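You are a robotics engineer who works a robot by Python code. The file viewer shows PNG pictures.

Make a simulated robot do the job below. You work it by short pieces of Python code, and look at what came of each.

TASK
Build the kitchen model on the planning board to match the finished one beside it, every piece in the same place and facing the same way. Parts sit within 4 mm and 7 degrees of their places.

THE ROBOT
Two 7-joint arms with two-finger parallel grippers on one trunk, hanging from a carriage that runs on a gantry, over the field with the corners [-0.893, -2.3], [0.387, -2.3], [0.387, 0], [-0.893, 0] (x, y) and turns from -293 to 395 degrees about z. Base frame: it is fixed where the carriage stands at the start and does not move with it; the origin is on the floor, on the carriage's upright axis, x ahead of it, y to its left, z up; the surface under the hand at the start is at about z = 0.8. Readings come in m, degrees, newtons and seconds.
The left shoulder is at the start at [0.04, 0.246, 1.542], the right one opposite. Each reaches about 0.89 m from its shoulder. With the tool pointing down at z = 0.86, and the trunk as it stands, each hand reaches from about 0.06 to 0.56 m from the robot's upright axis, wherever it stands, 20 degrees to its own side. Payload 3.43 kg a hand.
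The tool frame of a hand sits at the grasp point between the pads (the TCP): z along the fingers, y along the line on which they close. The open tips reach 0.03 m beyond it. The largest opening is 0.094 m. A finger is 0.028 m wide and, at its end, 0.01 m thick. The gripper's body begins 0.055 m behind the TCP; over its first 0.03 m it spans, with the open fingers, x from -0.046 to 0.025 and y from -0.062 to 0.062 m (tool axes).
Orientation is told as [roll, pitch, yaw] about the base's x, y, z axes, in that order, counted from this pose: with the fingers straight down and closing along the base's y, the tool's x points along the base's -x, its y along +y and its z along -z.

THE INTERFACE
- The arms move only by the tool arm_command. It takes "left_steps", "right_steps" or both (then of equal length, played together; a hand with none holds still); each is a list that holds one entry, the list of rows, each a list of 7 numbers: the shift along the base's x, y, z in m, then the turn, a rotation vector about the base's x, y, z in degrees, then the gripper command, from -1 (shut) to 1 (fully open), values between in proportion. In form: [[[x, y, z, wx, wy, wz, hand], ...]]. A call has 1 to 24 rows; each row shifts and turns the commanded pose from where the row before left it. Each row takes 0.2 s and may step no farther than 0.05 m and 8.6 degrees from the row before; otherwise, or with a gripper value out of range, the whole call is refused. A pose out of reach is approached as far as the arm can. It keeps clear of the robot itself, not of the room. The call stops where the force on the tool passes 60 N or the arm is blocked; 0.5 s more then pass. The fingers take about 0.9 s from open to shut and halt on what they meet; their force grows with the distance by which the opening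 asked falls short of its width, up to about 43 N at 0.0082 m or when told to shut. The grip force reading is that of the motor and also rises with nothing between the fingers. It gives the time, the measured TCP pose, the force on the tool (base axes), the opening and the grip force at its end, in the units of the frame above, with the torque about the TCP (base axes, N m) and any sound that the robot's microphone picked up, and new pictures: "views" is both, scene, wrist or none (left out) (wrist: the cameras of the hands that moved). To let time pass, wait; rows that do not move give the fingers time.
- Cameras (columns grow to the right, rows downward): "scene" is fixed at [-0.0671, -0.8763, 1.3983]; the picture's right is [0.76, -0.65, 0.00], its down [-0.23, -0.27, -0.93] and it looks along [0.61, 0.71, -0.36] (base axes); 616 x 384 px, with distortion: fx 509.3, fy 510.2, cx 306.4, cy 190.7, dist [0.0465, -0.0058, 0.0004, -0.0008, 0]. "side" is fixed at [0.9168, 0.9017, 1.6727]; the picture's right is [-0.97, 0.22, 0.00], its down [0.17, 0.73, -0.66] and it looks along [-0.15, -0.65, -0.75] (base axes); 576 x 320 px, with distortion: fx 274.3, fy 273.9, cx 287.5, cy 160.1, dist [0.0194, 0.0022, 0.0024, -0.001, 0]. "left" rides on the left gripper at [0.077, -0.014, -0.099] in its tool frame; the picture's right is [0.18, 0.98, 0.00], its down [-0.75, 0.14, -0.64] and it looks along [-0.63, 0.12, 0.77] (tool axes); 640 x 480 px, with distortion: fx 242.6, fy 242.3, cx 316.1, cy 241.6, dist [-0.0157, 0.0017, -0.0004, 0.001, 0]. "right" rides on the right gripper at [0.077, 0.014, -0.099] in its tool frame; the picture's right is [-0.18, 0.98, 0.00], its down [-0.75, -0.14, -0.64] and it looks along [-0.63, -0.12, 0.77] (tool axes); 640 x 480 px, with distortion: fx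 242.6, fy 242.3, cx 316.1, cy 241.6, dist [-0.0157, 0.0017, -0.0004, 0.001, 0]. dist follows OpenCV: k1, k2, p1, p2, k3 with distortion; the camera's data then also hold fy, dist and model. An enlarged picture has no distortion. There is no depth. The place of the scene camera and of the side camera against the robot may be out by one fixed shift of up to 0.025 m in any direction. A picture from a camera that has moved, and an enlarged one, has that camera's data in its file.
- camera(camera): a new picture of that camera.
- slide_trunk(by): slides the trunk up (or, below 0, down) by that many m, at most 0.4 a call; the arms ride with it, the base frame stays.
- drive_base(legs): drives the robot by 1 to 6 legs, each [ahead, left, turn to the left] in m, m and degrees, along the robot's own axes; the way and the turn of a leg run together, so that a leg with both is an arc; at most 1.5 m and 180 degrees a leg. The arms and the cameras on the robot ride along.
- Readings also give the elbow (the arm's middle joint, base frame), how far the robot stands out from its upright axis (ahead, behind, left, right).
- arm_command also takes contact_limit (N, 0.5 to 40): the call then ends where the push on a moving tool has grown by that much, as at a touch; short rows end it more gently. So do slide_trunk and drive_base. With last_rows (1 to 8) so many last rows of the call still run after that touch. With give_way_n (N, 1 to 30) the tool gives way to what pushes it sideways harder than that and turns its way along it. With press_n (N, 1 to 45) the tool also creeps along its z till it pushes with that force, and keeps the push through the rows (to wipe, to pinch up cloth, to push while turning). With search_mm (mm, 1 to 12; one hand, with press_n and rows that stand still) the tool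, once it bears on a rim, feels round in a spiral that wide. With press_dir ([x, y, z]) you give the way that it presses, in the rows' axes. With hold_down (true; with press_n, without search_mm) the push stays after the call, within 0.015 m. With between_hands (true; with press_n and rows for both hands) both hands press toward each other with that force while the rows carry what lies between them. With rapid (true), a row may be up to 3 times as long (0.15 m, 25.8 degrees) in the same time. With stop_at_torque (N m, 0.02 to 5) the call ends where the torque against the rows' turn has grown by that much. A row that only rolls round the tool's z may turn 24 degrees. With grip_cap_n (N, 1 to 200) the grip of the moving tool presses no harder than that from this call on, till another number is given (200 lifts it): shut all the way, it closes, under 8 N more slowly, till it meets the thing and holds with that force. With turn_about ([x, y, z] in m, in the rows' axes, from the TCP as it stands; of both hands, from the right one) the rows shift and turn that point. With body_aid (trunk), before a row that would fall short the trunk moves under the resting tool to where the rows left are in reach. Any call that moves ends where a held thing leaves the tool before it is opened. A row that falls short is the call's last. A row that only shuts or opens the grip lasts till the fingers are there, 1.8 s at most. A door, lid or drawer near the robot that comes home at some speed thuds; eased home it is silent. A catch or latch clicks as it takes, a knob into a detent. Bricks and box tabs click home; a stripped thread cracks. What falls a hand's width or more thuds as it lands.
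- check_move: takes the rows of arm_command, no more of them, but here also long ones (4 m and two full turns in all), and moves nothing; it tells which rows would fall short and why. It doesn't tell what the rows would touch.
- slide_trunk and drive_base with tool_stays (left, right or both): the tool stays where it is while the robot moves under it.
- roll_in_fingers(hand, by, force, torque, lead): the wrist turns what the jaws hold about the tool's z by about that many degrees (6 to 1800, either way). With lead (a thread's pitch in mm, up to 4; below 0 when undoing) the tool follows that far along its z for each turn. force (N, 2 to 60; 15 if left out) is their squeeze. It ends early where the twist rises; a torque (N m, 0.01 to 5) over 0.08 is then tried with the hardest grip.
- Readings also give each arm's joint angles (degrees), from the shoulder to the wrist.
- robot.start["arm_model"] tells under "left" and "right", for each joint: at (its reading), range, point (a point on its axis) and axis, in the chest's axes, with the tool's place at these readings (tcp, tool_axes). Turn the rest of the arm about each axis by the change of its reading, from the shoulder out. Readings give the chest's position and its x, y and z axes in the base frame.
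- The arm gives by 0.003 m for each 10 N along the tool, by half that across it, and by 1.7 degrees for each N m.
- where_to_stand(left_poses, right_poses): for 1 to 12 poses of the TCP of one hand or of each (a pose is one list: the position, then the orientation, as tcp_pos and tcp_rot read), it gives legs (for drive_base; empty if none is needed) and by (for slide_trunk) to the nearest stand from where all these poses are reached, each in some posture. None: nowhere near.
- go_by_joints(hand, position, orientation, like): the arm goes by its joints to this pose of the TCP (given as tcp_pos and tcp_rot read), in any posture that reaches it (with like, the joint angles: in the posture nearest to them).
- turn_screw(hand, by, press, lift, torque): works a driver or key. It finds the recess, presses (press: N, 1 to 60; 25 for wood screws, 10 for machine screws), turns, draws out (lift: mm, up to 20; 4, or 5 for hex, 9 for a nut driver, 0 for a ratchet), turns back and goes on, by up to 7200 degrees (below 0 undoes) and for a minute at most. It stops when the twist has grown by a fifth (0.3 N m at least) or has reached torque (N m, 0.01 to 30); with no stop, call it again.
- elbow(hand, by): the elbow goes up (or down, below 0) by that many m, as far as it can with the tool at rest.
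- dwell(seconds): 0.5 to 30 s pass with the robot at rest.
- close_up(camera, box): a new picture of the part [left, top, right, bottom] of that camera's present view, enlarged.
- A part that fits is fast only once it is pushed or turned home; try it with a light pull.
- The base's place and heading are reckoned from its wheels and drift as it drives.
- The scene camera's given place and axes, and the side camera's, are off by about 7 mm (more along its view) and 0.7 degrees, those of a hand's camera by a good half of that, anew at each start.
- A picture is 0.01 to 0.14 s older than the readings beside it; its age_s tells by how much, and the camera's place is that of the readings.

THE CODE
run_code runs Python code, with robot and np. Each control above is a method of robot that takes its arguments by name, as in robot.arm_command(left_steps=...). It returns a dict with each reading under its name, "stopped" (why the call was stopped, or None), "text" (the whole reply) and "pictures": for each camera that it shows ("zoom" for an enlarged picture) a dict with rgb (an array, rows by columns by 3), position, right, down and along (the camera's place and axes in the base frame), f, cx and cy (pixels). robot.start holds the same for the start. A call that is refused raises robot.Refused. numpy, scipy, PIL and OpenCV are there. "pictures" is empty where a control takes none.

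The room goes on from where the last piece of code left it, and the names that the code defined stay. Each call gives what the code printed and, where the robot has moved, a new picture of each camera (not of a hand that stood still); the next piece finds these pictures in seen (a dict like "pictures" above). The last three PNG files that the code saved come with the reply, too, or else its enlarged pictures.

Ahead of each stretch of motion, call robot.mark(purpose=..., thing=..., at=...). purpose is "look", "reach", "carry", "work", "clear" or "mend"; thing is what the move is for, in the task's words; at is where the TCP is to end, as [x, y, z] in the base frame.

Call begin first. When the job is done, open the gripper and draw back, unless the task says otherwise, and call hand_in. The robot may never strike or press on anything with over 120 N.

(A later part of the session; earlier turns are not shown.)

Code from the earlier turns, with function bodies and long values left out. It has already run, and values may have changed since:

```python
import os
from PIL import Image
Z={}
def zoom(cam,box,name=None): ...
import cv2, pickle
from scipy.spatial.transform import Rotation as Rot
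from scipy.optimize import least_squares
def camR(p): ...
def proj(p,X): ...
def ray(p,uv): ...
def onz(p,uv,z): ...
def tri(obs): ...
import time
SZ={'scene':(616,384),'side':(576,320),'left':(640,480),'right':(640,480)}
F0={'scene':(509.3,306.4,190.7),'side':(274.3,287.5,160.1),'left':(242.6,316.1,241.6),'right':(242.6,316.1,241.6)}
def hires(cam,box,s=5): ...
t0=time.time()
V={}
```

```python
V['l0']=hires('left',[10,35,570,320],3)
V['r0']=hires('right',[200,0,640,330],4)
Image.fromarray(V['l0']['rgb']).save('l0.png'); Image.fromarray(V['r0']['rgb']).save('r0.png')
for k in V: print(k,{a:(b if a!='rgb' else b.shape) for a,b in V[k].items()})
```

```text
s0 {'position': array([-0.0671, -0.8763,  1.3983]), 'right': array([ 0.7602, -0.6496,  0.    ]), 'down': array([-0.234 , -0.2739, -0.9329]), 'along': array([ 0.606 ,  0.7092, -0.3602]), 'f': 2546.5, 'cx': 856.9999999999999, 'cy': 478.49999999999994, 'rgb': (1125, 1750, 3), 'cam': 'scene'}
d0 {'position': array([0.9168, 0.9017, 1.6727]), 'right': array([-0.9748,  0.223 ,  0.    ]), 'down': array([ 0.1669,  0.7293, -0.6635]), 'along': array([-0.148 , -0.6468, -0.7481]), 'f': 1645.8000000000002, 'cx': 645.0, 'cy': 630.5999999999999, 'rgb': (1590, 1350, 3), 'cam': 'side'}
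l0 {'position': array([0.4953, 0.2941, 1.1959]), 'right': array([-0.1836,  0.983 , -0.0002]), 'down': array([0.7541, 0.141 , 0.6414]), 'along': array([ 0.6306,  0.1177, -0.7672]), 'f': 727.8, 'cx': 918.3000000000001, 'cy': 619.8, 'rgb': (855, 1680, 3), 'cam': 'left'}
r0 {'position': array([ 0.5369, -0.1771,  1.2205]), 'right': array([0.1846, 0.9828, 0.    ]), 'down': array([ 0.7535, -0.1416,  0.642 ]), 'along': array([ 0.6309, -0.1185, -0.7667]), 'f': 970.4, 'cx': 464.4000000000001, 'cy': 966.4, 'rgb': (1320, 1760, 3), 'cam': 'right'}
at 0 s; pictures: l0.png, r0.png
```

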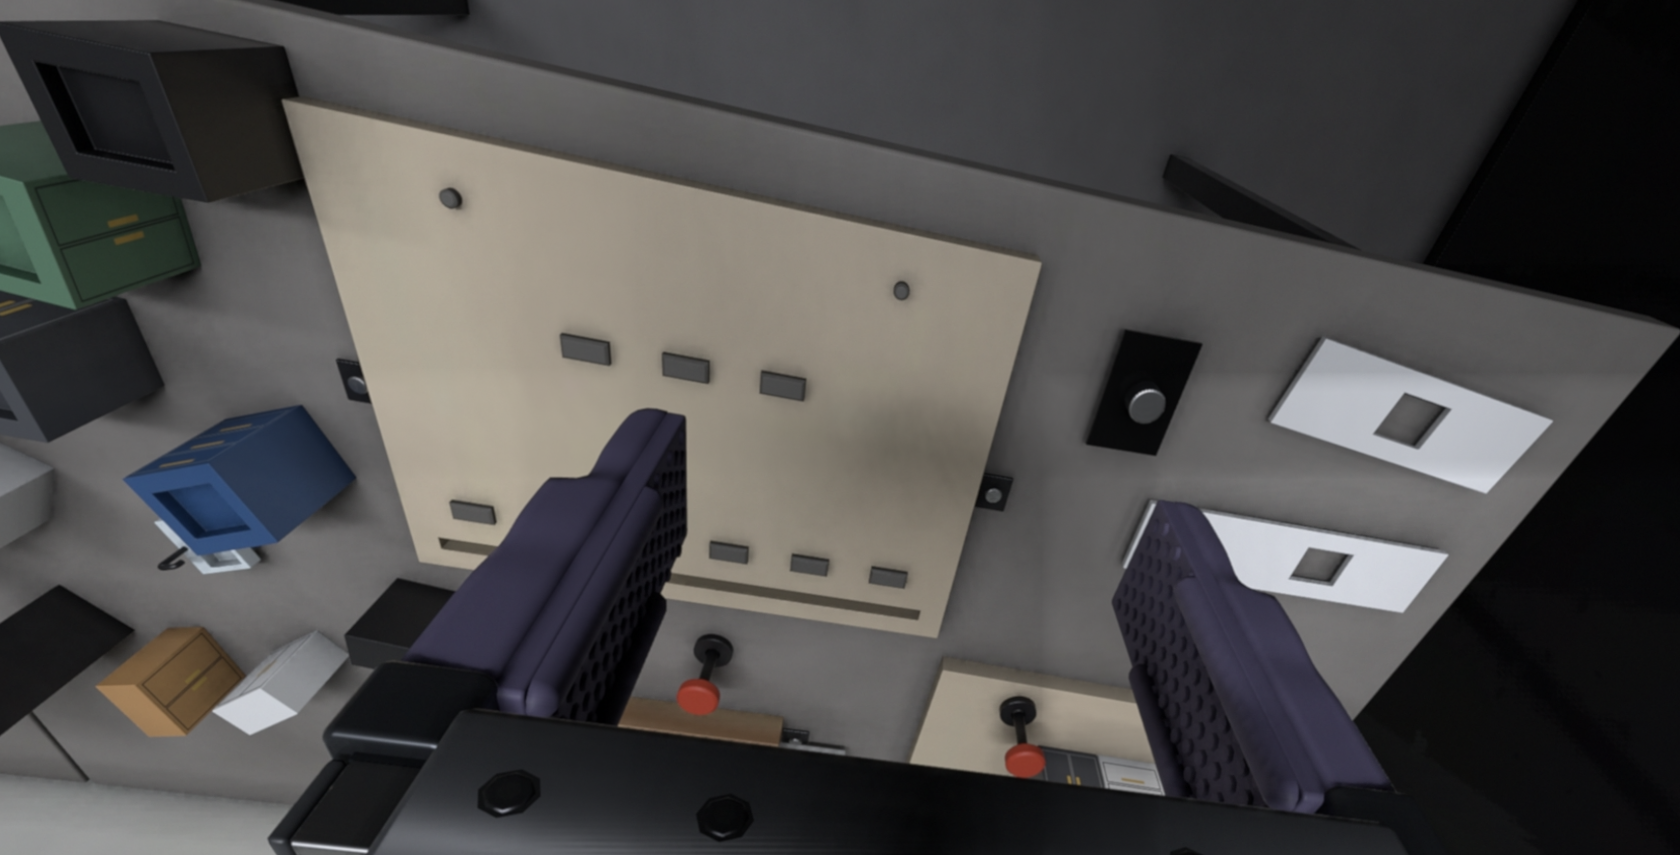

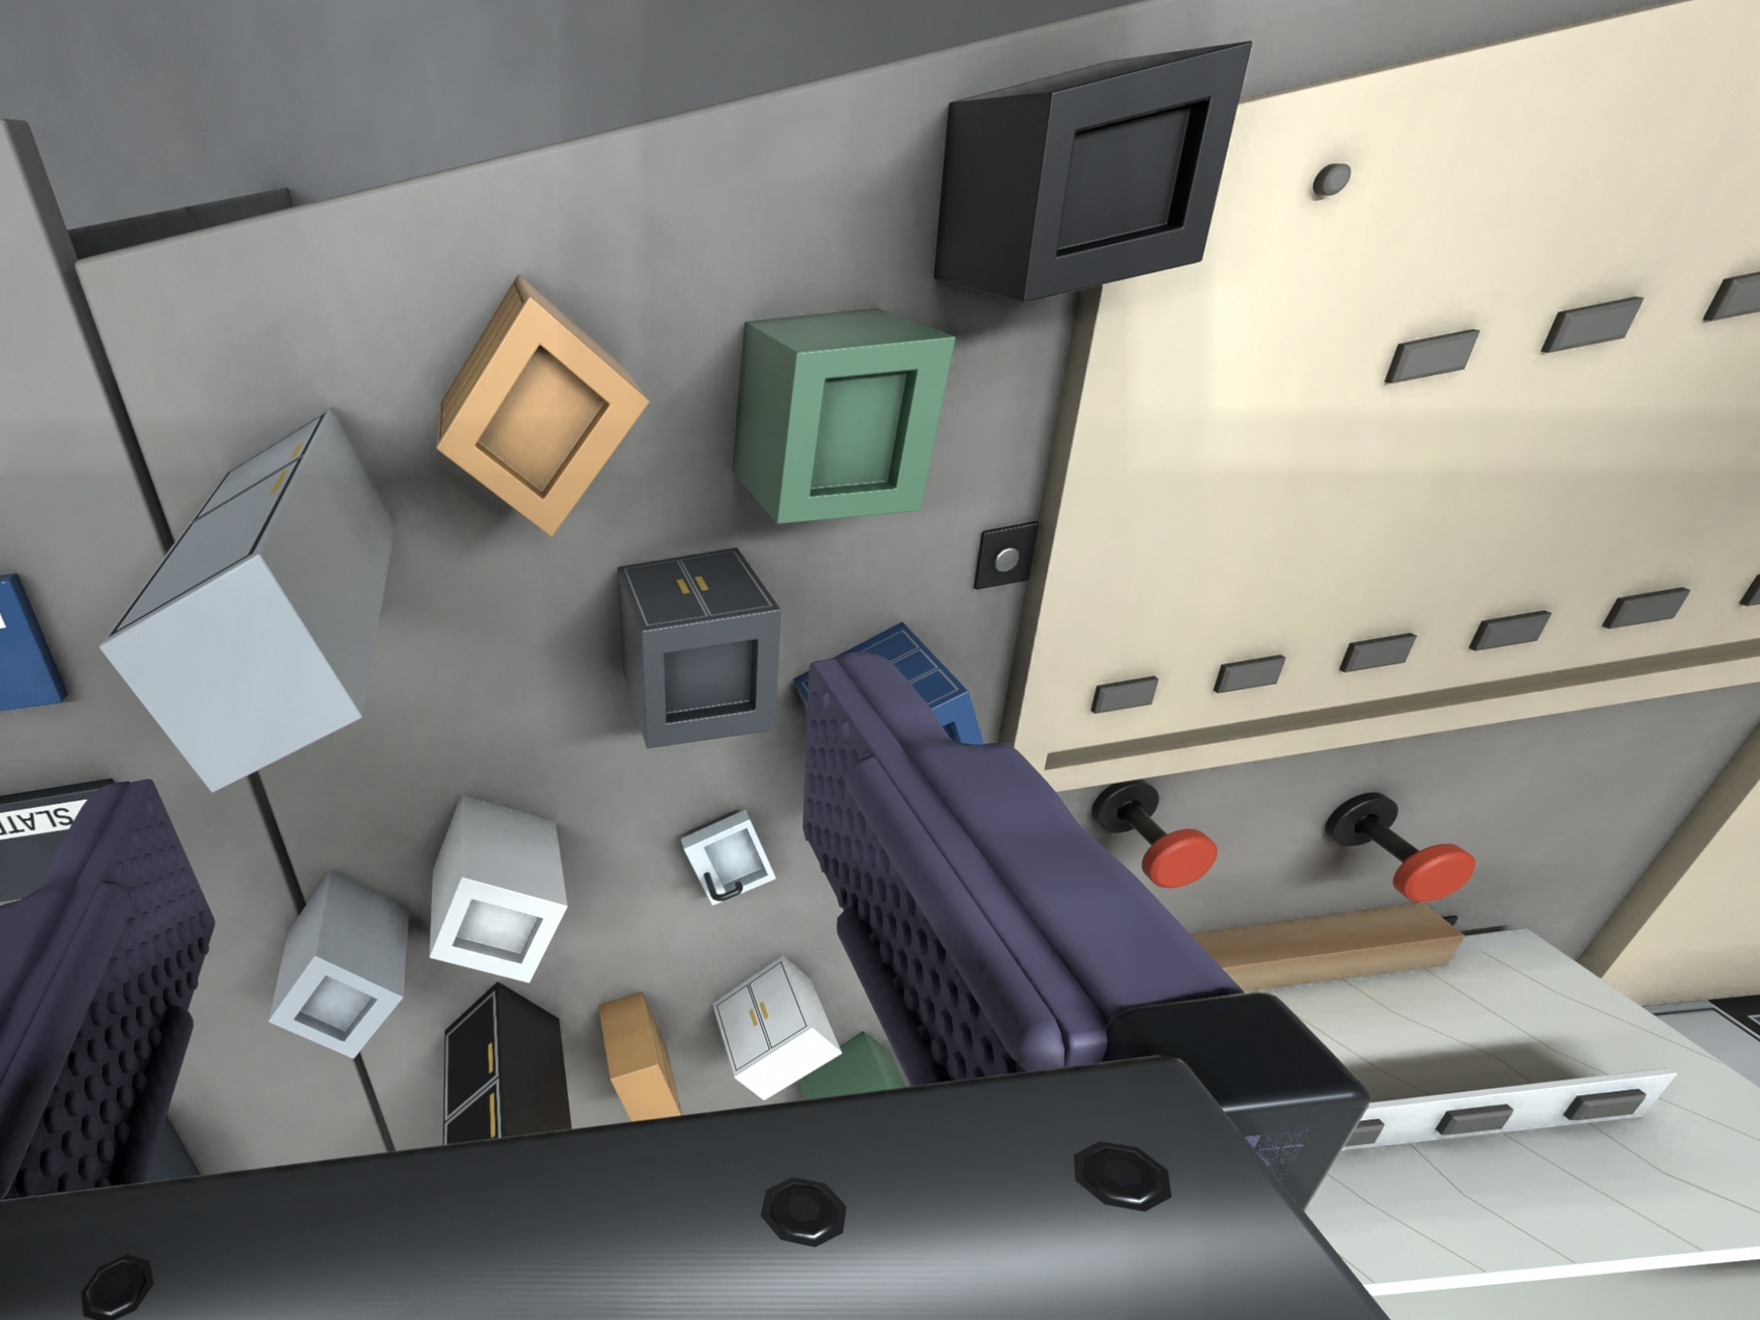

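```python
O={}
def add(name,**kw):
    O.setdefault(name,{}).update(kw)
add('bFL',s0=(331,575),d0=(1017,810),l0=(1041,263))
add('bBL',s0=(677,470),d0=(638,884),l0=(937,637))
add('bBR',d0=(540,508),l0=(419,561))
add('bFR',d0=(855,457),l0=(283,100))
add('pegL',s0=(425,588),d0=(947,734),l0=(901,291))
add('pegR',s0=(641,711),d0=(850,515),l0=(449,198),r0=(1333,179))
add('i3',s0=(567,589),d0=(835,688),l0=(783,386))
add('i2',s0=(619,616),d0=(813,633),l0=(685,367),r0=(1595,323))
add('i1',s0=(674,645),d0=(792,581),l0=(584,349),r0=(1434,356))
add('t6',s0=(652,500),d0=(696,811),l0=(888,577))
add('t5',s0=(702,523),d0=(678,748),l0=(809,565),r0=(1648,607))
add('t4',s0=(755,548),d0=(659,690),l0=(728,552),r0=(1513,630))
add('t3',s0=(810,574),d0=(643,634),r0=(1380,652))
add('t2',s0=(868,600),d0=(627,582),r0=(1252,674))
add('t1',s0=(929,629),d0=(612,533),l0=(472,512),r0=(1127,694))
add('ov1',s0=(648,690),d0=(882,397),r0=(1251,42),l0=(157,21))
add('ov2',s0=(727,659),d0=(820,405),r0=(1202,261),l0=(206,200))
add('ov3',s0=(792,690),d0=(803,362),r0=(1025,300),l0=(72,178))
add('ov4',s0=(715,724),d0=(862,354),r0=(1053,92))
add('gr1',s0=(827,707),d0=(788,350),r0=(955,337),l0=(24,182))
add('gr2',s0=(913,675),d0=(723,357),r0=(920,510),l0=(77,308))
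add('gr3',s0=(973,708),d0=(715,317),r0=(779,522))
add('gr4',s0=(886,740),d0=(777,311),r0=(797,352))
add('or1',s0=(960,772),d0=(755,280),r0=(649,402))
add('or2',s0=(1074,774),d0=(703,261),r0=(552,535))
add('or3',s0=(1073,827),d0=(733,229),r0=(438,447))
add('or4',s0=(954,824),d0=(784,247),r0=(526,298))
add('fr1',s0=(1135,636),d0=(733,87),r0=(260,556))
add('fr2',s0=(1191,592),d0=(685,103),r0=(361,716))
add('fr3',s0=(1302,617),d0=(651,75),r0=(213,792))
add('fr4',s0=(1251,662),d0=(700,60),r0=(101,648))
add('wh1',s0=(1332,679),d0=(513,275),r0=(567,906))
add('wh2',s0=(1429,670),d0=(456,266),r0=(528,981))
add('wh3',s0=(1469,714),d0=(479,231),r0=(431,957))
add('wh4',s0=(1368,724),d0=(531,238),r0=(462,879))
add('dw1',s0=(1532,714),d0=(446,225),r0=(402,997))
add('dw2',s0=(1643,715),d0=(400,208),r0=(353,1057))
add('dw3',s0=(1667,765),d0=(433,178),r0=(270,1020))
add('dw4',s0=(1549,764),d0=(480,194),r0=(315,956))
add('bk1',s0=(1549,409),d0=(323,172))
add('bk2',s0=(1654,413),d0=(275,150))
add('bk3',s0=(1669,447),d0=(318,124))
add('bk4',s0=(1558,444),d0=(364,143))
add('bl1',s0=(986,613),d0=(642,384),l0=(207,461))
add('bl2',s0=(1028,583),d0=(590,407),l0=(276,541))
add('bl3',s0=(1115,598),d0=(554,377),l0=(196,555))
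add('bl4',s0=(1076,630),d0=(605,356),l0=(124,480))
add('dg1',s0=(1018,688),d0=(678,322),r0=(780,611))
add('dg2',s0=(1090,661),d0=(622,328),r0=(774,730))
add('dg3',d0=(608,292),r0=(647,748))
add('dg4',s0=(1089,723),d0=(661,286),r0=(643,632))
add('stA',s0=(896,457),d0=(506,671),l0=(698,697),r0=(1437,873))
add('stB',s0=(993,525),d0=(520,538),r0=(1182,859))
add('fstR',s0=(673,343),d0=(567,960),l0=(1025,762))
add('fstL',s0=(511,274),d0=(634,1346))
add('fFR',s0=(702,457),d0=(595,909),l0=(944,671))
add('fFL',s0=(443,331),d0=(710,1517))
add('pot',s0=(350,501),d0=(977,921),l0=(1147,405))
add('it1',s0=(137,437),d0=(1191,1304),l0=(1553,421))
add('it2',s0=(206,421),d0=(1098,1313),l0=(1487,492))
add('it3',s0=(290,486),d0=(1023,1047),l0=(1273,421))
add('it4',s0=(216,503),d0=(1105,1038),l0=(1327,339))
add('lt1',s0=(262,404),d0=(1022,1349),l0=(1448,554))
add('lt2',s0=(323,388),d0=(930,1370),l0=(1404,611))
add('lt3',s0=(477,463),d0=(813,1017),l0=(1126,567))
add('lt4',s0=(412,481),d0=(892,1000),l0=(1155,500))
add('tab',s0=(37,456),d0=(1321,1366),l0=(1679,329))
add('w1',s0=(877,160),d0=(372,666))
add('w2',s0=(1243,260),d0=(319,320))
add('shL',s0=(903,287),d0=(419,665),r0=(1676,1074))
add('shR',s0=(1138,363),d0=(380,444))
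CAMS=['scene','side','left','right']
def corr(p,c):
    # c: shift in camera axes (m), rotvec in camera axes
    q=dict(p); R=camR(p); q['position']=p['position']+c[:3]@R
    R2=Rot.from_rotvec(c[3:]).as_matrix().T@R
    q['right'],q['down'],q['along']=R2; return q
names=list(O)
X0=np.array([tri([(V[k],uv) for k,uv in O[n].items()])[0] for n in names])
sig={'scene':[.015]*3+[.012]*3,'side':[.015]*3+[.012]*3,'left':[.003]*3+[.005]*3,'right':[.003]*3+[.005]*3}
def res(x):
    C={c:x[6*i:6*i+6] for i,c in enumerate(CAMS)}; X=x[24:].reshape(-1,3)
    W={k:corr(V[k],C[V[k]['cam']]) for k in V}; r=[]
    for n,P in zip(names,X):
        for k,uv in O[n].items(): r+=list(proj(W[k],P)[0]-uv)
    for c in CAMS: r+=list(C[c]/sig[c])
    return np.array(r)
s=least_squares(res,np.r_[np.zeros(24),X0.ravel()],loss='soft_l1',x_scale=0.01)
C={c:s.x[6*i:6*i+6] for i,c in enumerate(CAMS)}; P=dict(zip(names,s.x[24:].reshape(-1,3)))
for c in CAMS: print(c,C[c][:3]*1000,np.degrees(C[c][3:]))
W={k:corr(V[k],C[V[k]['cam']]) for k in V}
for n in names: print(n,P[n],{k:round(float(np.linalg.norm(proj(W[k],P[n])[0]-uv)),1) for k,uv in O[n].items()})
```

```text
scene [-5.4759 -5.6456 15.8814] [-0.2642 -0.4771  0.7681]
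side [-13.1479  10.2754  -2.5819] [ 0.1488 -0.284   0.3993]
left [ 0.3003 -0.0787 -1.7612] [ 0.095  -0.0344 -0.3108]
right [-0.7539 -0.184   1.2552] [-0.1493  0.0504  0.3655]
bFL [0.574  0.3684 0.8159] {'s0': 0.9, 'd0': 0.4, 'l0': 1.0}
bBL [0.819  0.3673 0.8165] {'s0': 2.1, 'd0': 0.6, 'l0': 0.6}
bBR [0.8167 0.0309 0.8185] {'d0': 1.0, 'l0': 0.6}
bFR [0.5728 0.0322 0.8183] {'d0': 0.7, 'l0': 0.3}
pegL [0.598  0.3042 0.8213] {'s0': 0.6, 'd0': 0.5, 'l0': 1.0}
pegR [0.5974 0.0953 0.8215] {'s0': 1.6, 'd0': 0.4, 'l0': 0.6, 'r0': 0.8}
i3 [0.6571 0.2504 0.8208] {'s0': 0.3, 'd0': 0.4, 'l0': 0.4}
i2 [0.6568 0.1995 0.821 ] {'s0': 0.4, 'd0': 0.3, 'l0': 0.3, 'r0': 0.1}
i1 [0.6569 0.1487 0.8212] {'s0': 0.4, 'd0': 0.6, 'l0': 0.3, 'r0': 0.1}
t6 [0.7714 0.3259 0.8209] {'s0': 0.6, 'd0': 0.6, 'l0': 0.7}
t5 [0.7711 0.2749 0.8212] {'s0': 0.8, 'd0': 0.3, 'l0': 0.2, 'r0': 0.3}
t4 [0.7711 0.2246 0.8212] {'s0': 0.3, 'd0': 0.8, 'l0': 0.9, 'r0': 0.5}
t3 [0.7709 0.1738 0.8212] {'s0': 0.4, 'd0': 0.1, 'r0': 0.2}
t2 [0.7709 0.1234 0.8216] {'s0': 0.5, 'd0': 0.1, 'r0': 0.3}
t1 [0.7705 0.0727 0.8214] {'s0': 1.0, 'd0': 0.5, 'l0': 0.3, 'r0': 0.7}
ov1 [0.5554 0.0294 0.8711] {'s0': 1.0, 'd0': 0.3, 'r0': 0.3, 'l0': 31.3}
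ov2 [0.6022 0.0288 0.8733] {'s0': 1.0, 'd0': 1.8, 'r0': 1.0, 'l0': 0.9}
ov3 [ 0.6031 -0.0193  0.8731] {'s0': 1.0, 'd0': 2.4, 'r0': 1.9, 'l0': 1.7}
ov4 [ 0.5558 -0.0203  0.8726] {'s0': 2.7, 'd0': 1.0, 'r0': 0.4}
gr1 [ 0.6085 -0.0387  0.8724] {'s0': 4.5, 'd0': 0.4, 'r0': 0.4, 'l0': 1.2}
gr2 [ 0.6574 -0.0438  0.8726] {'s0': 0.7, 'd0': 1.9, 'r0': 0.1, 'l0': 0.8}
gr3 [ 0.6521 -0.0904  0.8737] {'s0': 1.0, 'd0': 0.9, 'r0': 0.6}
gr4 [ 0.6033 -0.0858  0.8729] {'s0': 0.7, 'd0': 0.4, 'r0': 0.4}
or1 [ 0.6083 -0.1306  0.8724] {'s0': 1.3, 'd0': 1.0, 'r0': 0.7}
or2 [ 0.642 -0.166  0.873] {'s0': 1.3, 'd0': 2.3, 'r0': 0.9}
or3 [ 0.6081 -0.1987  0.8736] {'s0': 1.7, 'd0': 0.7, 'r0': 1.1}
or4 [ 0.574  -0.1647  0.8738] {'s0': 2.0, 'd0': 0.9, 'r0': 0.4}
fr1 [ 0.6014 -0.239   0.9778] {'s0': 1.7, 'd0': 1.4, 'r0': 0.7}
fr2 [ 0.6459 -0.2258  0.9785] {'s0': 1.7, 'd0': 2.7, 'r0': 0.4}
fr3 [ 0.6601 -0.2724  0.9787] {'s0': 0.3, 'd0': 0.3, 'r0': 0.3}
fr4 [ 0.6153 -0.2858  0.9783] {'s0': 0.3, 'd0': 1.2, 'r0': 0.1}
wh1 [ 0.7975 -0.1802  0.8739] {'s0': 0.4, 'd0': 1.8, 'r0': 0.6}
wh2 [ 0.8389 -0.2038  0.8732] {'s0': 1.0, 'd0': 0.4, 'r0': 0.6}
wh3 [ 0.8143 -0.2454  0.8743] {'s0': 0.5, 'd0': 1.6, 'r0': 0.6}
wh4 [ 0.773  -0.2226  0.8753] {'s0': 2.7, 'd0': 1.1, 'r0': 1.2}
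dw1 [ 0.8373 -0.2637  0.873 ] {'s0': 0.7, 'd0': 1.4, 'r0': 1.4}
dw2 [ 0.8722 -0.2979  0.8733] {'s0': 1.0, 'd0': 1.8, 'r0': 0.5}
dw3 [ 0.8394 -0.3316  0.8732] {'s0': 0.6, 'd0': 1.3, 'r0': 1.1}
dw4 [ 0.8033 -0.2974  0.8738] {'s0': 2.2, 'd0': 1.2, 'r0': 1.3}
bk1 [ 0.9303 -0.1956  0.9792] {'s0': 0.2, 'd0': 0.3}
bk2 [ 0.9624 -0.2325  0.9793] {'s0': 0.6, 'd0': 1.1}
bk3 [ 0.9276 -0.2631  0.9792] {'s0': 0.1, 'd0': 0.2}
bk4 [ 0.8951 -0.226   0.979 ] {'s0': 0.8, 'd0': 1.6}
bl1 [ 0.7268 -0.0191  0.8747] {'s0': 0.9, 'd0': 3.3, 'l0': 2.6}
bl2 [ 0.7708 -0.0035  0.8734] {'s0': 0.5, 'd0': 4.5, 'l0': 0.8}
bl3 [ 0.7882 -0.0483  0.8742] {'s0': 0.3, 'd0': 1.3, 'l0': 0.3}
bl4 [ 0.7453 -0.0637  0.8747] {'s0': 1.1, 'd0': 1.9, 'l0': 1.0}
dg1 [ 0.6822 -0.0896  0.8741] {'s0': 0.9, 'd0': 0.3, 'r0': 0.6}
dg2 [ 0.7274 -0.0915  0.8748] {'s0': 1.3, 'd0': 1.7, 'r0': 2.6}
dg3 [ 0.7271 -0.14    0.8741] {'d0': 0.5, 'r0': 0.2}
dg4 [ 0.6808 -0.1378  0.8742] {'s0': 1.7, 'd0': 4.2, 'r0': 1.1}
stA [0.8707 0.2131 0.8543] {'s0': 1.5, 'd0': 0.3, 'l0': 0.9, 'r0': 0.3}
stB [0.84   0.0957 0.8548] {'s0': 1.4, 'd0': 0.9, 'r0': 1.1}
fstR [0.8747 0.441  0.8706] {'s0': 0.2, 'd0': 0.3, 'l0': 0.5}
fstL [0.8841 0.6494 0.8703] {'s0': 0.1, 'd0': 0.0}
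fFR [0.8482 0.3783 0.8156] {'s0': 1.5, 'd0': 0.9, 'l0': 2.8}
fFL [0.8633 0.7154 0.8161] {'s0': 0.2, 'd0': 0.1}
pot [0.6297 0.4433 0.8239] {'s0': 0.6, 'd0': 0.4, 'l0': 0.5}
it1 [0.5996 0.6747 0.8108] {'s0': 1.0, 'd0': 0.3, 'l0': 1.1}
it2 [0.6471 0.6684 0.8116] {'s0': 0.6, 'd0': 1.3, 'l0': 0.6}
it3 [0.6296 0.5208 0.8116] {'s0': 0.2, 'd0': 0.1, 'l0': 0.1}
it4 [0.5821 0.5262 0.8115] {'s0': 1.4, 'd0': 0.1, 'l0': 0.8}
lt1 [0.6919 0.6757 0.8108] {'s0': 0.8, 'd0': 0.9, 'l0': 0.2}
lt2 [0.7397 0.6752 0.8115] {'s0': 0.4, 'd0': 0.5, 'l0': 1.2}
lt3 [0.7401 0.4759 0.8118] {'s0': 1.0, 'd0': 0.5, 'l0': 1.3}
lt4 [0.6914 0.4757 0.8114] {'s0': 0.4, 'd0': 1.4, 'l0': 2.3}
tab [0.5452 0.7145 0.7991] {'s0': 0.4, 'd0': 0.7, 'l0': 0.7}
w1 [0.9507 0.3202 1.0031] {'s0': 0.2, 'd0': 0.1}
w2 [0.9496 0.0166 1.0038] {'s0': 0.2, 'd0': 0.2}
shL [0.926  0.2682 0.9381] {'s0': 1.5, 'd0': 0.4, 'r0': 1.4}
shR [0.9251 0.0694 0.9375] {'s0': 0.6, 'd0': 0.7}
at 0 s; pictures: none, as the robot has not moved
```

```python
def T(**kw):
    X,e=tri([(W[k],uv) for k,uv in kw.items()]); return X,[float(a) for a in e]
print('white wall',T(s0=(1298,567),d0=(396,398),r0=(841,1052),l0=(298,711)),T(s0=(1395,573),d0=(352,371),r0=(734,1076),l0=(261,688)),T(s0=(1301,549),d0=(369,414),r0=(764,1099)),T(s0=(1395,556),l0=(214,711)))
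for n,pts in dict(white=[(1301,549),(1395,556),(1395,573),(1298,567)],orange=[(1433,609),(1477,575),(1523,586),(1479,619)],black=[(1068,532),(1106,522),(1162,550),(1124,560)],green=[(1314,494),(1402,497),(1404,514),(1311,511)]).items():
    print(n,np.array([onz(W['s0'],uv,0.856) for uv in pts]).round(4).tolist())
print('green',T(s0=(1314,494),d0=(282,472)),T(s0=(1402,497),d0=(235,443)),T(s0=(1404,514),d0=(261,428)),T(s0=(1311,511),d0=(308,457)))
print('black',T(s0=(1068,532),d0=(491,482)),T(s0=(1106,522),d0=(455,485)),T(s0=(1162,550),d0=(452,447)),T(s0=(1124,560),d0=(489,445)))
print('fin blacktall top',T(s0=(642,65),d0=(264,1437)),T(s0=(675,76),d0=(261,1310)))
print('fin greytall top',T(s0=(849,122),d0=(250,885)))
print('fin wall unit tops',T(s0=(704,72),d0=(212,1317)),T(s0=(744,84),d0=(208,1200)),T(s0=(785,97),d0=(208,1088)),T(s0=(828,110),d0=(208,990)))
print('fin wall top',T(s0=(695,51),d0=(133,1464)))
print('fin isl top',T(s0=(573,243),d0=(547,1281)),T(s0=(690,288),d0=(507,999)),T(s0=(749,275),d0=(415,1013)),T(s0=(629,231),d0=(445,1298)))
print('fin hob',T(s0=(608,251),d0=(527,1195)),T(s0=(660,271),d0=(511,1070)),T(s0=(709,260),d0=(427,1082)),'pot',T(s0=(657,237),d0=(474,1127)))
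print('hob',T(s0=(287,526),d0=(1039,951),l0=(1202,344)),T(s0=(321,549),d0=(1013,892),l0=(1126,330)),T(s0=(416,517),d0=(911,912),l0=(1087,444)),T(s0=(381,497),d0=(936,974),l0=(1157,455)))
print('sink',T(r0=(746,818),d0=(527,400)),T(r0=(775,878),d0=(486,420)),T(r0=(713,904),d0=(464,396)),T(r0=(683,845),d0=(506,377)))
def crop(v,box,k=3,gam=1.0):
    im=v['rgb'][box[1]:box[3],box[0]:box[2]].astype(float)/255
    im=(im**gam*255).astype(np.uint8)
    return cv2.resize(im,None,fx=k,fy=k,interpolation=cv2.INTER_CUBIC)
def tile(ims,name):
    h=max(i.shape[0] for i in ims)
    Image.fromarray(np.hstack([np.pad(i,((0,h-i.shape[0]),(0,4),(0,0))) for i in ims])).save(name)
tile([crop(V['s0'],(270,480,430,570),4,.45),crop(V['s0'],(590,180,820,290),4,.45)],'a.png')
tile([crop(V['d0'],(900,870,1050,990),4,.45),crop(V['d0'],(410,1060,540,1220),4,.45),crop(V['d0'],(450,355,540,440),6,.8)],'b.png')
tile([crop(V['r0'],(660,790,800,920),5,1),crop(V['r0'],(1370,280,1660,400),3,1)],'c.png')
```

```text
white wall (array([ 0.9163, -0.0541,  0.8653]), [9.4, 11.0, 5.7, 10.1]) (array([ 0.939 , -0.1012,  0.8541]), [7.2, 9.5, 5.7, 18.7]) (array([ 0.9305, -0.0709,  0.8647]), [17.0, 14.5, 27.7]) (array([ 0.9374, -0.1036,  0.8676]), [4.3, 4.3])
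white [[0.9389, -0.0421, 0.856], [0.9686, -0.0823, 0.856], [0.9504, -0.0967, 0.856], [0.9189, -0.0571, 0.856]]
orange [[0.9281, -0.1388, 0.856], [0.98, -0.1273, 0.856], [0.9859, -0.1521, 0.856], [0.9354, -0.1621, 0.856]]
black [[0.863, 0.0599, 0.856], [0.8888, 0.056, 0.856], [0.8826, 0.0076, 0.856], [0.8575, 0.0118, 0.856]]
green [[1.006, 0.0055, 0.856], [1.039, -0.0311, 0.856], [1.0195, -0.048, 0.856], [0.9849, -0.0102, 0.856]]
green (array([ 0.996 , -0.0032,  0.8616]), [0.5, 0.5]) (array([ 1.0268, -0.041 ,  0.8627]), [0.7, 0.7]) (array([ 1.008 , -0.0562,  0.8614]), [0.4, 0.4]) (array([ 0.9767, -0.0168,  0.8603]), [0.0, 0.0])
black (array([0.8509, 0.0462, 0.8643]), [1.4, 1.4]) (array([0.8765, 0.0427, 0.8641]), [1.2, 1.2]) (array([ 0.8731, -0.0014,  0.8616]), [0.2, 0.2]) (array([0.8469, 0.0023, 0.8618]), [0.5, 0.5])
fin blacktall top (array([1.0367, 0.6899, 0.9932]), [0.2, 0.2]) (array([1.0334, 0.6423, 0.9932]), [1.3, 1.3])
fin greytall top (array([1.0253, 0.4372, 0.9945]), [0.8, 0.8])
fin wall unit tops (array([1.0548, 0.6389, 0.9926]), [1.0, 1.0]) (array([1.0539, 0.5894, 0.9917]), [0.8, 0.8]) (array([1.051 , 0.5378, 0.9912]), [0.5, 0.5]) (array([1.0488, 0.4878, 0.9904]), [0.8, 0.8])
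fin wall top (array([1.0855, 0.6891, 0.9965]), [0.2, 0.2])
fin isl top (array([0.9186, 0.619 , 0.8931]), [0.0, 0.0]) (array([0.9118, 0.4702, 0.8942]), [0.1, 0.1]) (array([0.9599, 0.4672, 0.894 ]), [0.0, 0.0]) (array([0.966 , 0.6161, 0.8934]), [0.2, 0.2])
fin hob (array([0.9203, 0.5774, 0.8956]), [0.1, 0.1]) (array([0.9168, 0.5114, 0.896 ]), [0.2, 0.2]) (array([0.9584, 0.509 , 0.8963]), [0.9, 0.9]) pot (array([0.9394, 0.5439, 0.9091]), [0.3, 0.3])
hob (array([0.5969, 0.464 , 0.8108]), [0.3, 0.2, 0.5]) (array([0.5969, 0.4219, 0.8098]), [1.1, 0.8, 1.4]) (array([0.6622, 0.4224, 0.8119]), [0.7, 0.5, 0.8]) (array([0.662 , 0.4651, 0.8117]), [0.8, 0.3, 0.5])
sink (array([ 0.8039, -0.0901,  0.8191]), [0.4, 0.4]) (array([ 0.8404, -0.0755,  0.8192]), [1.1, 1.1]) (array([ 0.852 , -0.1069,  0.8193]), [0.1, 0.1]) (array([ 0.8146, -0.1208,  0.8191]), [1.4, 1.4])
at 0 s; pictures: a.png, b.png, c.png
```

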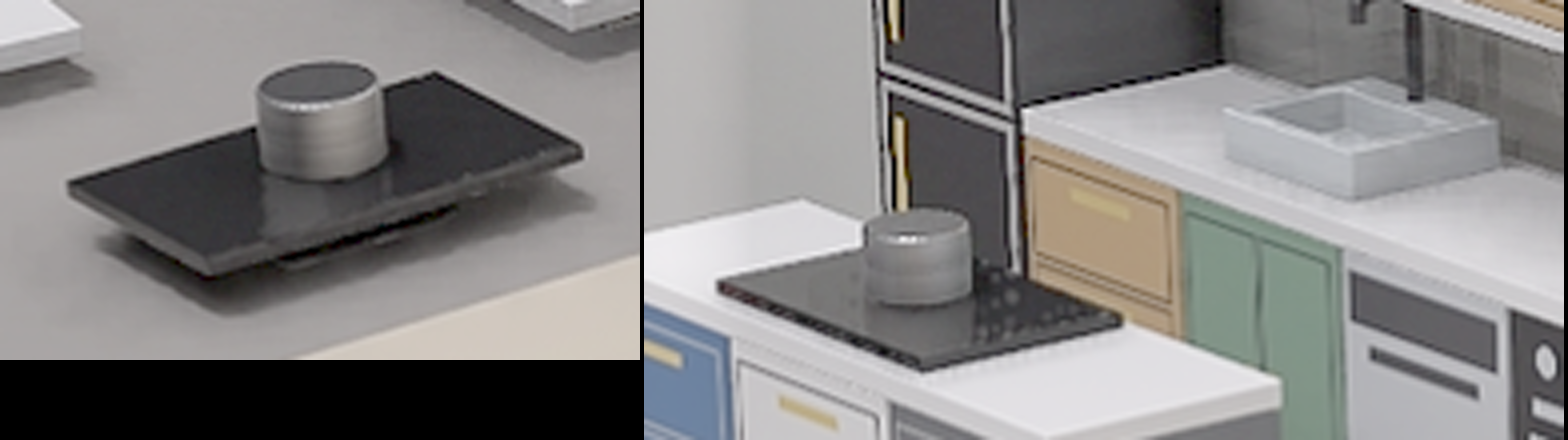

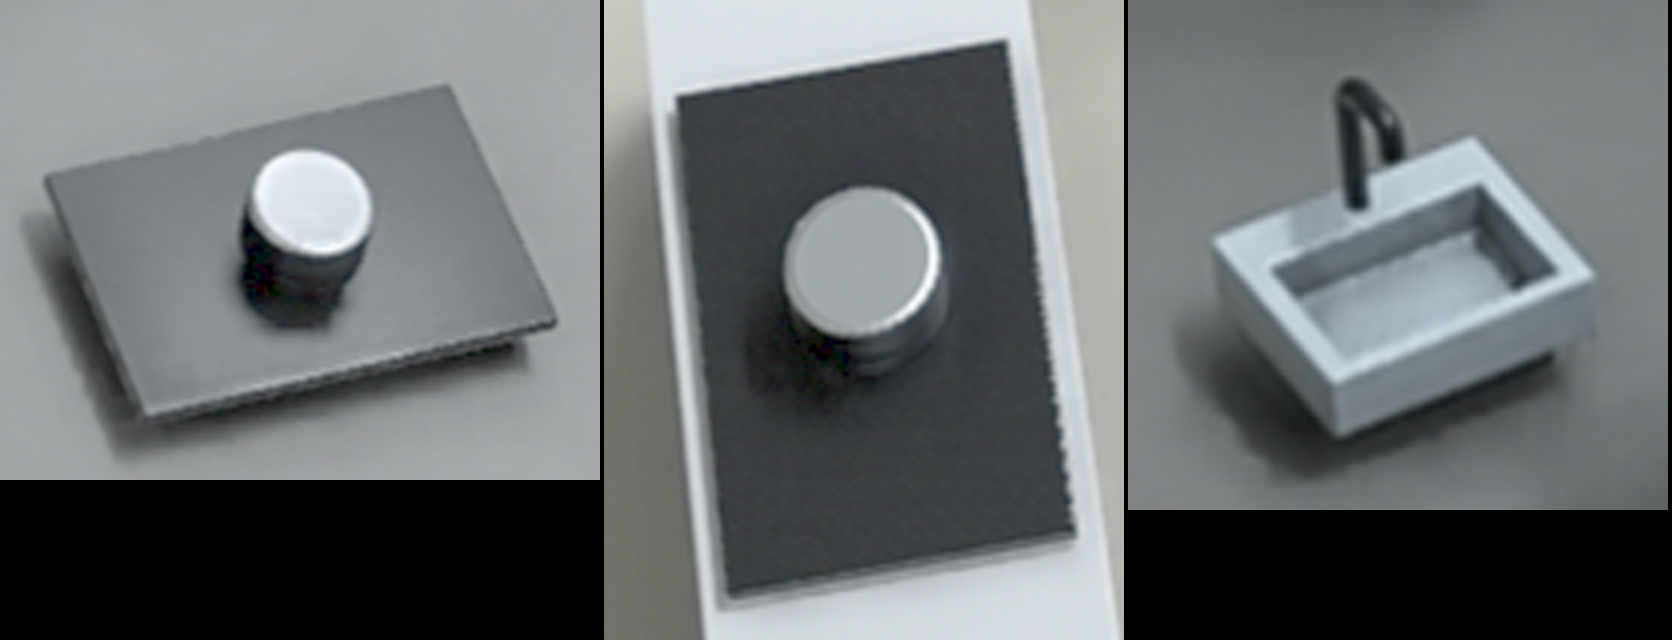

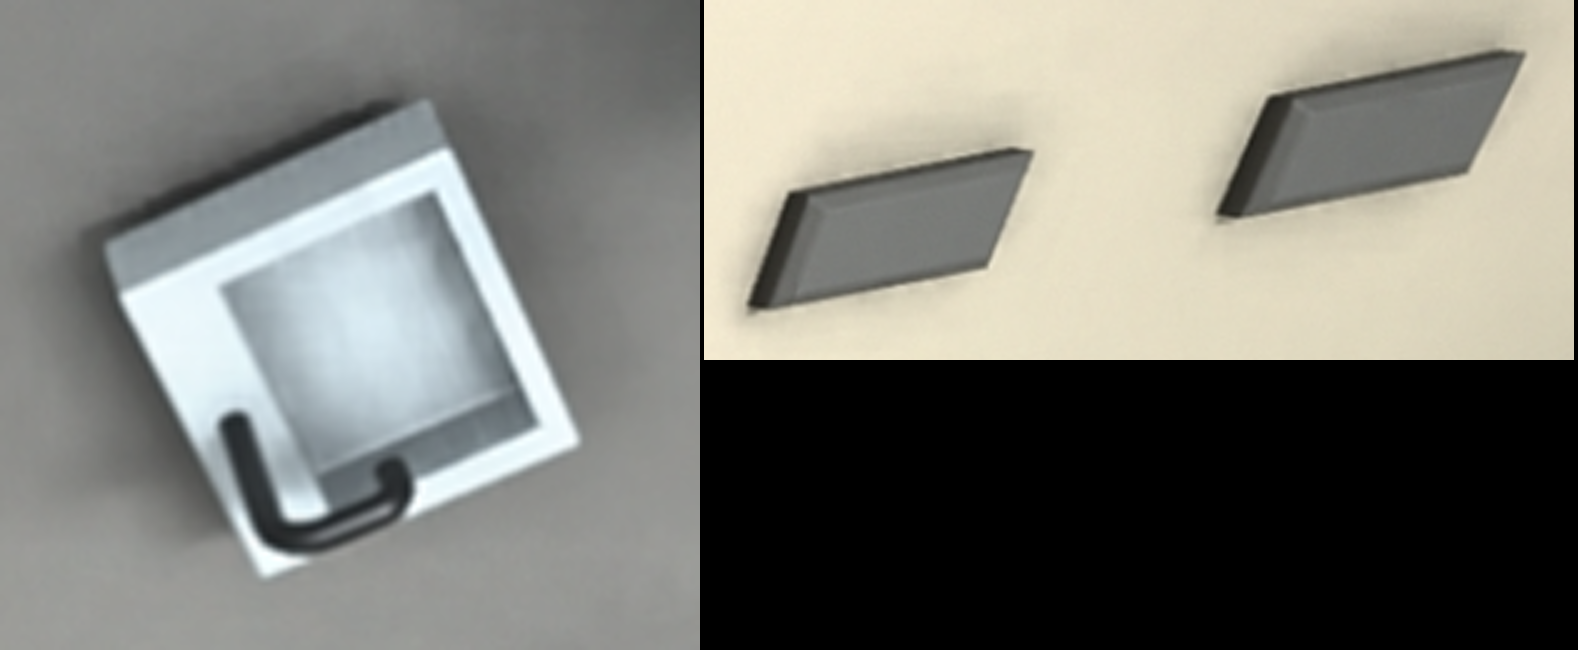

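```python
src=r'''
from scipy.ndimage import map_coordinates
def Rz(a):
    a=np.radians(a); c,s=np.cos(a),np.sin(a); return np.array([[c,-s,0],[s,c,0],[0,0,1.]])
def mkT(R,t):
    M=np.eye(4); M[:3,:3]=R; M[:3,3]=t; return M
_sg=np.array([[a,b,c] for a in(-1,1) for b in(-1,1) for c in(-1,1)],float)
_ed=np.array([(i,j) for i in range(8) for j in range(i+1,8) if np.abs(_sg[i]-_sg[j]).sum()==2])
def boxE(c,h): return (np.array(c)+_sg*np.array(h))[_ed]
def rectE(cx,cy,z,hx,hy):
    q=np.array([[cx-hx,cy-hy,z],[cx+hx,cy-hy,z],[cx+hx,cy+hy,z],[cx-hx,cy+hy,z]]); return np.stack([q,np.roll(q,-1,0)],1)
def circE(cx,cy,z,r,n=20):
    a=np.arange(n)*2*np.pi/n; q=np.stack([cx+r*np.cos(a),cy+r*np.sin(a),np.full(n,z)],1); return np.stack([q,np.roll(q,-1,0)],1)
def B(x0,x1,y0,y1,z0,z1): return (np.array([x0+x1,y0+y1,z0+z1])/2,np.array([x1-x0,y1-y0,z1-z0])/2)
def tenon(p,x,y,z):
    hx,hy,h,c=p['tx']/2,p['ty']/2,p['tz'],p['tc']
    E=[boxE(*B(x-hx,x+hx,y-hy,y+hy,z,z+h-c)),rectE(x,y,z+h,hx-c,hy-c)]
    return E,[B(x-hx,x+hx,y-hy,y+hy,z,z+h-c),B(x-hx+c,x+hx-c,y-hy+c,y+hy-c,z,z+h)]
def shape(kind,p):
    E=[];Bx=[]
    def box(*a):
        b=B(*a); Bx.append(b); E.append(boxE(*b))
    def cyl(x,y,z0,z1,r,edges=(0,1)):
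        for k in edges: E.append(circE(x,y,(z0,z1)[k],r))
        for a in range(4):
            t=(a+.5)*np.pi/8; Bx.append(B(x-r*np.cos(t),x+r*np.cos(t),y-r*np.sin(t),y+r*np.sin(t),z0,z1))
    if kind=='base':
        box(-p['ud']/2,p['ud']/2,-p['uw']/2,p['uw']/2,0,p['uh']); E.append(rectE(p['pox'],0,p['uh'],p['pd']/2,p['pw']/2))
    elif kind=='tall': box(-p['ud']/2,p['ud']/2,-p['uw']/2,p['uw']/2,0,p['th'])
    elif kind=='wunit': box(-p['wd']/2,p['wd']/2,-p['uw']/2,p['uw']/2,0,p['wh'])
    elif kind in('board','fboard'):
        box(p['bx0'],p['bx1'],-p['bw']/2,p['bw']/2,-p['bt'],0)
        if kind=='board':
            E.append(rectE(p['slx'],0,0,p['slw']/2,p['sll']/2))
            for k in range(6):
                e,b=tenon(p,0,(k-2.5)*p['pitch'],0); E+=e; Bx+=b
            for k in range(3):
                e,b=tenon(p,p['isx'],(k-1)*p['pitch']+p['isy'],0); E+=e; Bx+=b
            for s in(-1,1): cyl(p['pgx'],s*p['pgy'],0,p['pgh'],p['pgr'])
    elif kind=='wall':
        box(-p['Wt']/2,p['Wt']/2,-p['Wl']/2,p['Wl']/2,-p['Wh'],0)
        box(-p['Wt']/2-p['shd'],-p['Wt']/2,-p['shl']/2,p['shl']/2,-p['shz']-p['sht'],-p['shz'])
        for k in range(4):
            e,b=tenon(p,p['shx'],(k-1.5)*p['pitch'],-p['shz']); E+=e; Bx+=b
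    elif kind in('ltop','itop'):
        L=p['ltl'] if kind=='ltop' else p['itl']
        box(-p['topd']/2,p['topd']/2,-L/2,L/2,0,p['topt'])
        E.append(rectE(p['hox'],p['pitch']/2 if kind=='ltop' else 0,p['topt'],p['hod']/2,p['how']/2))
    elif kind=='hob':
        box(-p['hbd']/2,p['hbd']/2,-p['hbw']/2,p['hbw']/2,0,p['hbt']); cyl(0,0,p['hbt'],p['poth'],p['potr'],(1,))
    elif kind=='sink':
        box(-p['skd']/2,p['skd']/2,-p['skw']/2,p['skw']/2,0,p['skh']); E.append(rectE(p['skx'],0,p['skh'],p['skid']/2,p['skiw']/2))
    elif kind=='stool':
        cyl(0,0,0,p['sfh'],p['sfr']); cyl(0,0,p['sth']-p['sst'],p['sth'],p['ssr']); Bx.append(B(-.003,.003,-.003,.003,0,p['sth']))
    elif kind=='holder':
        Bx.append(B(-.022,.022,-.1,.1,0,.025))
    return (np.concatenate(E) if E else np.zeros((0,2,3))),Bx
KIND={}
def poseof(n,p):
    z=p[n+'.z']+(p['zt'] if n in ONTABLE else 0)
    R=Rz(p[n+'.a'])
    if n+'.rx' in p: R=Rot.from_rotvec(np.radians([p[n+'.rx'],p[n+'.ry'],0])).as_matrix()@R
    return mkT(R,[p[n+'.x'],p[n+'.y'],z])
def app(M,X): return X@M[:3,:3].T+M[:3,3]
def wedges(n,p): return app(poseof(n,p),shape(KIND[n],p)[0])
def wboxes(n,p):
    M=poseof(n,p); return [(app(M,c),M[:3,:3],h) for c,h in shape(KIND[n],p)[1]]
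def hidden(o,X,boxes,shr=0.0004):
    hid=np.zeros(len(X),bool)
    for c,R,h in boxes:
        a=(o-c)@R; d=(X-o)@R; hh=np.maximum(h-shr,1e-5)
        with np.errstate(divide='ignore',invalid='ignore'):
            t1=(-hh-a)/d; t2=(hh-a)/d
        tn=np.minimum(t1,t2).max(1); tf=np.maximum(t1,t2).min(1)
        hid|=(tn<tf)&(tn<1)&(tf>0)
    return hid
R0=np.diag([-1.,1,-1])
def toolR(rpy): return Rot.from_euler('xyz',rpy,degrees=True).as_matrix()@R0
def handboxes(M,w,m=0.002):
    out=[]
    for s in(-1,1):
        for y1,z0,z1 in((.011,-.004,.03),(.022,-.056,-.003)):
            ys=sorted([s*(w/2-m*.5),s*(w/2+y1+m)]); out.append(B(-.014-m,.014+m,ys[0],ys[1],z0,z1+m))
    out.append(B(-.046,.025+m,-.064,.064,-.2,-.055+m))
    return [(app(M,c),M[:3,:3],h) for c,h in out]
def viewcam(v,p):
    c=np.array([p[v['cam']+'#%d'%i] for i in range(6)])
    if v.get('id') and v['id']+'#0' in p: c=c+np.array([p[v['id']+'#%d'%i] for i in range(6)])
    return corr(v,c)
def samples(v,p,objs,occl,step=7,hide=True):
    cam=viewcam(v,p); boxes=[b for n in occl for b in wboxes(n,p)]+v.get('hands',[])
    h,w=v['rgb'].shape[:2]; out={}
    for n in objs:
        E=wedges(n,p)
        if not len(E): continue
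        ok=((E-cam['position'])@cam['along']>0.02).all(1)
        L=np.linalg.norm(proj(cam,E[:,0])-proj(cam,E[:,1]),axis=1)
        ei=[];tt=[]
        for i in np.where(ok)[0]:
            k=int(min(max(1,L[i]//step),40)); ei+=[i]*k; tt+=list((np.arange(k)+.5)/k if k<4 else .06+.88*(np.arange(k)+.5)/k)
        if not ei: continue
        ei=np.array(ei); tt=np.array(tt); X=E[ei,0]+tt[:,None]*(E[ei,1]-E[ei,0])
        uv=proj(cam,X); D=E[ei,1]-E[ei,0]; D/=np.linalg.norm(D,axis=1)[:,None]+1e-12
        tg=proj(cam,X+1e-4*D)-uv; tg/=np.linalg.norm(tg,axis=1)[:,None]+1e-12
        k=(uv[:,0]>8)&(uv[:,0]<w-8)&(uv[:,1]>8)&(uv[:,1]<h-8)
        if hide: k&=~hidden(cam['position'],X,boxes)
        if k.any(): out[n]=(ei[k],tt[k],uv[k],tg[k])
    return out
def findedge(v,uv,tg,win):
    if 'fl' not in v: v['fl']=cv2.GaussianBlur(((v['rgb'].astype(np.float32)/255)**0.7*255),(0,0),0.8)
    im=v['fl']; nr=np.stack([-tg[:,1],tg[:,0]],1)
    s=np.arange(-win-1.5,win+1.51,.5); t=np.arange(-3,3.1,1.5)
    Q=uv[:,None,None]+s[None,:,None,None]*nr[:,None,None]+t[None,None,:,None]*tg[:,None,None]
    pr=np.stack([map_coordinates(im[...,c],[Q[...,1],Q[...,0]],order=1,mode='nearest').mean(2) for c in range(3)],-1)
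    g=np.linalg.norm(pr[:,2:]-pr[:,:-2],axis=-1)/1.732; s=s[1:-1]
    pk=np.zeros_like(g,bool); pk[:,1:-1]=(g[:,1:-1]>=g[:,2:])&(g[:,1:-1]>g[:,:-2])
    sc=np.where(pk,np.minimum(g,12+.2*g)*np.exp(-.5*(s/(.6*win))**2),0); j=sc.argmax(1).clip(1,len(s)-2); i=np.arange(len(j))
    a,b,c=g[i,j-1],g[i,j],g[i,j+1]; d=s[j]+.5*(.5*(a-c)/np.minimum(a-2*b+c,-1e-6)).clip(-1,1)
    return uv+d[:,None]*nr,nr,np.where(sc[i,j]>0,((b-1.2)/4).clip(0,1),0)
def fit(p,jobs,free,wins=(8,5,3,3),verbose=True,mean=None,cov=False):
    """jobs: (view, objects, occluders, alias); free: name->prior sigma"""
    p=dict(p); keys=list(free); sg=np.array([free[k] for k in keys]); x0=np.array([(mean or {}).get(k,p[k]) for k in keys])
    for win in wins:
        obs=[]
        for v,objs,occl in jobs:
            for n,(ei,tt,uv,tg) in samples(v,p,objs,occl).items():
                q,nr,w=findedge(v,uv,tg,win); k=w>0
                if k.any(): obs.append((v,n,ei[k],tt[k],q[k],nr[k],w[k]))
        def r1(o,p,ec,cc):
            v,n,ei,tt,q,nr,w=o
            if n not in ec: ec[n]=wedges(n,p)
            if id(v) not in cc: cc[id(v)]=viewcam(v,p)
            E=ec[n]; return ((proj(cc[id(v)],E[ei,0]+tt[:,None]*(E[ei,1]-E[ei,0]))-q)*nr).sum(1)
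        ec={};cc={}; rs=[r1(o,p,ec,cc) for o in obs]; off=np.cumsum([0]+[len(r) for r in rs]); r=np.concatenate(rs); w0=np.concatenate([o[6] for o in obs])
        J=np.zeros((len(r),len(keys)))
        for j,k in enumerate(keys):
            q=dict(p); e=1e-2 if k.split('.')[-1] in('a','rx','ry') else 1e-5; q[k]+=e
            e2=dict(ec) if '#' in k else {}; c2={} if '#' in k else dict(cc)
            for i,o in enumerate(obs):
                if '#' in k and k.split('#')[0] not in(o[0]['cam'],o[0].get('id')): continue
                if '.' in k and k.split('.')[0]!=o[1]: continue
                J[off[i]:off[i+1],j]=(r1(o,q,e2,c2)-rs[i])/e
        x=np.array([p[k] for k in keys]); dx=np.zeros(len(keys))
        for it in range(8):
            rr=r+J@dx; w=w0/(1+(rr/max(.8,win/4))**2)/ (2.5**2)
            H=(J*w[:,None]).T@J+np.diag(1/sg**2)
            dx=np.linalg.solve(H,-(J*w[:,None]).T@r-(x-x0)/sg**2)
        for k,a in zip(keys,x+dx): p[k]=float(a)
    rr=r+J@dx
    if verbose: print('fit n=%d med|r|=%.2f px'%(len(rr),np.median(np.abs(rr))))
    if cov: return p,dict(zip(keys,np.sqrt(np.diag(np.linalg.inv(H)))))
    return p
def overlay(v,p,objs,occl,name=None,box=None,k=1,gam=.8,hide=True):
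    im=((v['rgb']/255.)**gam*255).astype(np.uint8)
    if box is None: box=(0,0,im.shape[1],im.shape[0])
    box=[int(a) for a in box]; box[0]=max(box[0],0); box[1]=max(box[1],0)
    im=cv2.resize(im[box[1]:box[3],box[0]:box[2]],None,fx=k,fy=k,interpolation=cv2.INTER_CUBIC).copy()
    for n,(ei,tt,uv,tg) in samples(v,p,objs,occl,step=5,hide=hide).items():
        for u in (uv-box[:2]+.5)*k-.5: cv2.circle(im,(int(round(u[0]*16)),int(round(u[1]*16))),14,(255,0,255),-1,cv2.LINE_AA,4)
    if name: Image.fromarray(im).save(name)
    return im
'''
open('lib1.py','w').write(src); exec(src)
p=dict(zt=0.8,ud=.047,uw=.0485,uh=.073,pox=0,pd=.024,pw=.033,th=.178,wd=.025,wh=.062,tx=.013,ty=.025,tz=.0045,tc=.0012,
 bx0=-.1976,bx1=.047,bw=.3363,bt=.016,slx=.0285,slw=.009,sll=.306,pitch=.0507,isx=-.114,isy=0,pgx=-.1733,pgy=.1045,pgh=.0045,pgr=.004,
 Wt=.007,Wl=.304,Wh=.195,shd=.025,shl=.199,shz=.0656,sht=.003,shx=-.016,ltl=.2,itl=.149,topd=.048,topt=.004,hox=0,hod=.024,how=.028,
 hbd=.042,hbw=.066,hbt=.002,poth=.015,potr=.009,skd=.033,skw=.04,skh=.011,skx=-.002,skid=.022,skiw=.033,sfh=.007,sfr=.013,sth=.055,sst=.007,ssr=.013)
ONTABLE=set()
def obj(n,kind,x,y,a,z=0,table=True):
    KIND[n]=kind; p.update({n+'.x':x,n+'.y':y,n+'.a':a,n+'.z':z})
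    if table: ONTABLE.add(n)
def cen(pre): return np.mean([P[pre+str(i)] for i in range(1,5)],0)[:2]
for n,pre,a in [('oven','ov',179.5),('green','gr',-96),('orange','or',45),('white','wh',149.7),('dish','dw',-134.4),('blue','bl',21),('dgrey','dg',-1.5)]: obj(n,'base',*cen(pre),a)
obj('fridge','tall',*cen('fr'),16.6); obj('btall','tall',*cen('bk'),41.2)
obj('board','board',.771,.1992,-.2,.8168,False)
obj('wall','wall',.9537,.1684,-.2,1.0034,False); obj('holder','holder',.953,.168,0)
obj('ltop','ltop',*cen('lt'),0,.0075); obj('itop','itop',*cen('it'),-6.7,.0075); obj('hob','hob',.6295,.4434,90,.009)
obj('sink','sink',.8277,-.0983,-70,.008); obj('stA','stool',.8707,.2131,0); obj('stB','stool',.84,.0957,0)
for n,pts,a in [('wwhite',[(1301,549),(1395,556),(1395,573),(1298,567)],37.5),('worange',[(1433,609),(1477,575),(1523,586),(1479,619)],-78),('wblack',[(1068,532),(1106,522),(1162,550),(1124,560)],175),('wgreen',[(1314,494),(1402,497),(1404,514),(1311,511)],-141)]:
    c=np.mean([onz(W['s0'],uv,.862) for uv in pts],0); obj(n,'wunit',c[0],c[1],a)
for c in CAMS:
    for i in range(6): p[c+'#%d'%i]=C[c][i]
st=robot.start
def handT(r,h): return mkT(toolR(r[h+'_tcp_rot']),r[h+'_tcp_pos'])
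for k in V: V[k]['hands']=handboxes(handT(st,'left'),.094)+handboxes(handT(st,'right'),.094)
ALL=list(KIND)
overlay(V['s0'],p,ALL,ALL,'a.png',box=(100,130,1750,1080)); overlay(V['d0'],p,ALL,ALL,'b.png',box=(200,40,1250,1400))
```

```text
at 0 s; pictures: a.png, b.png
```

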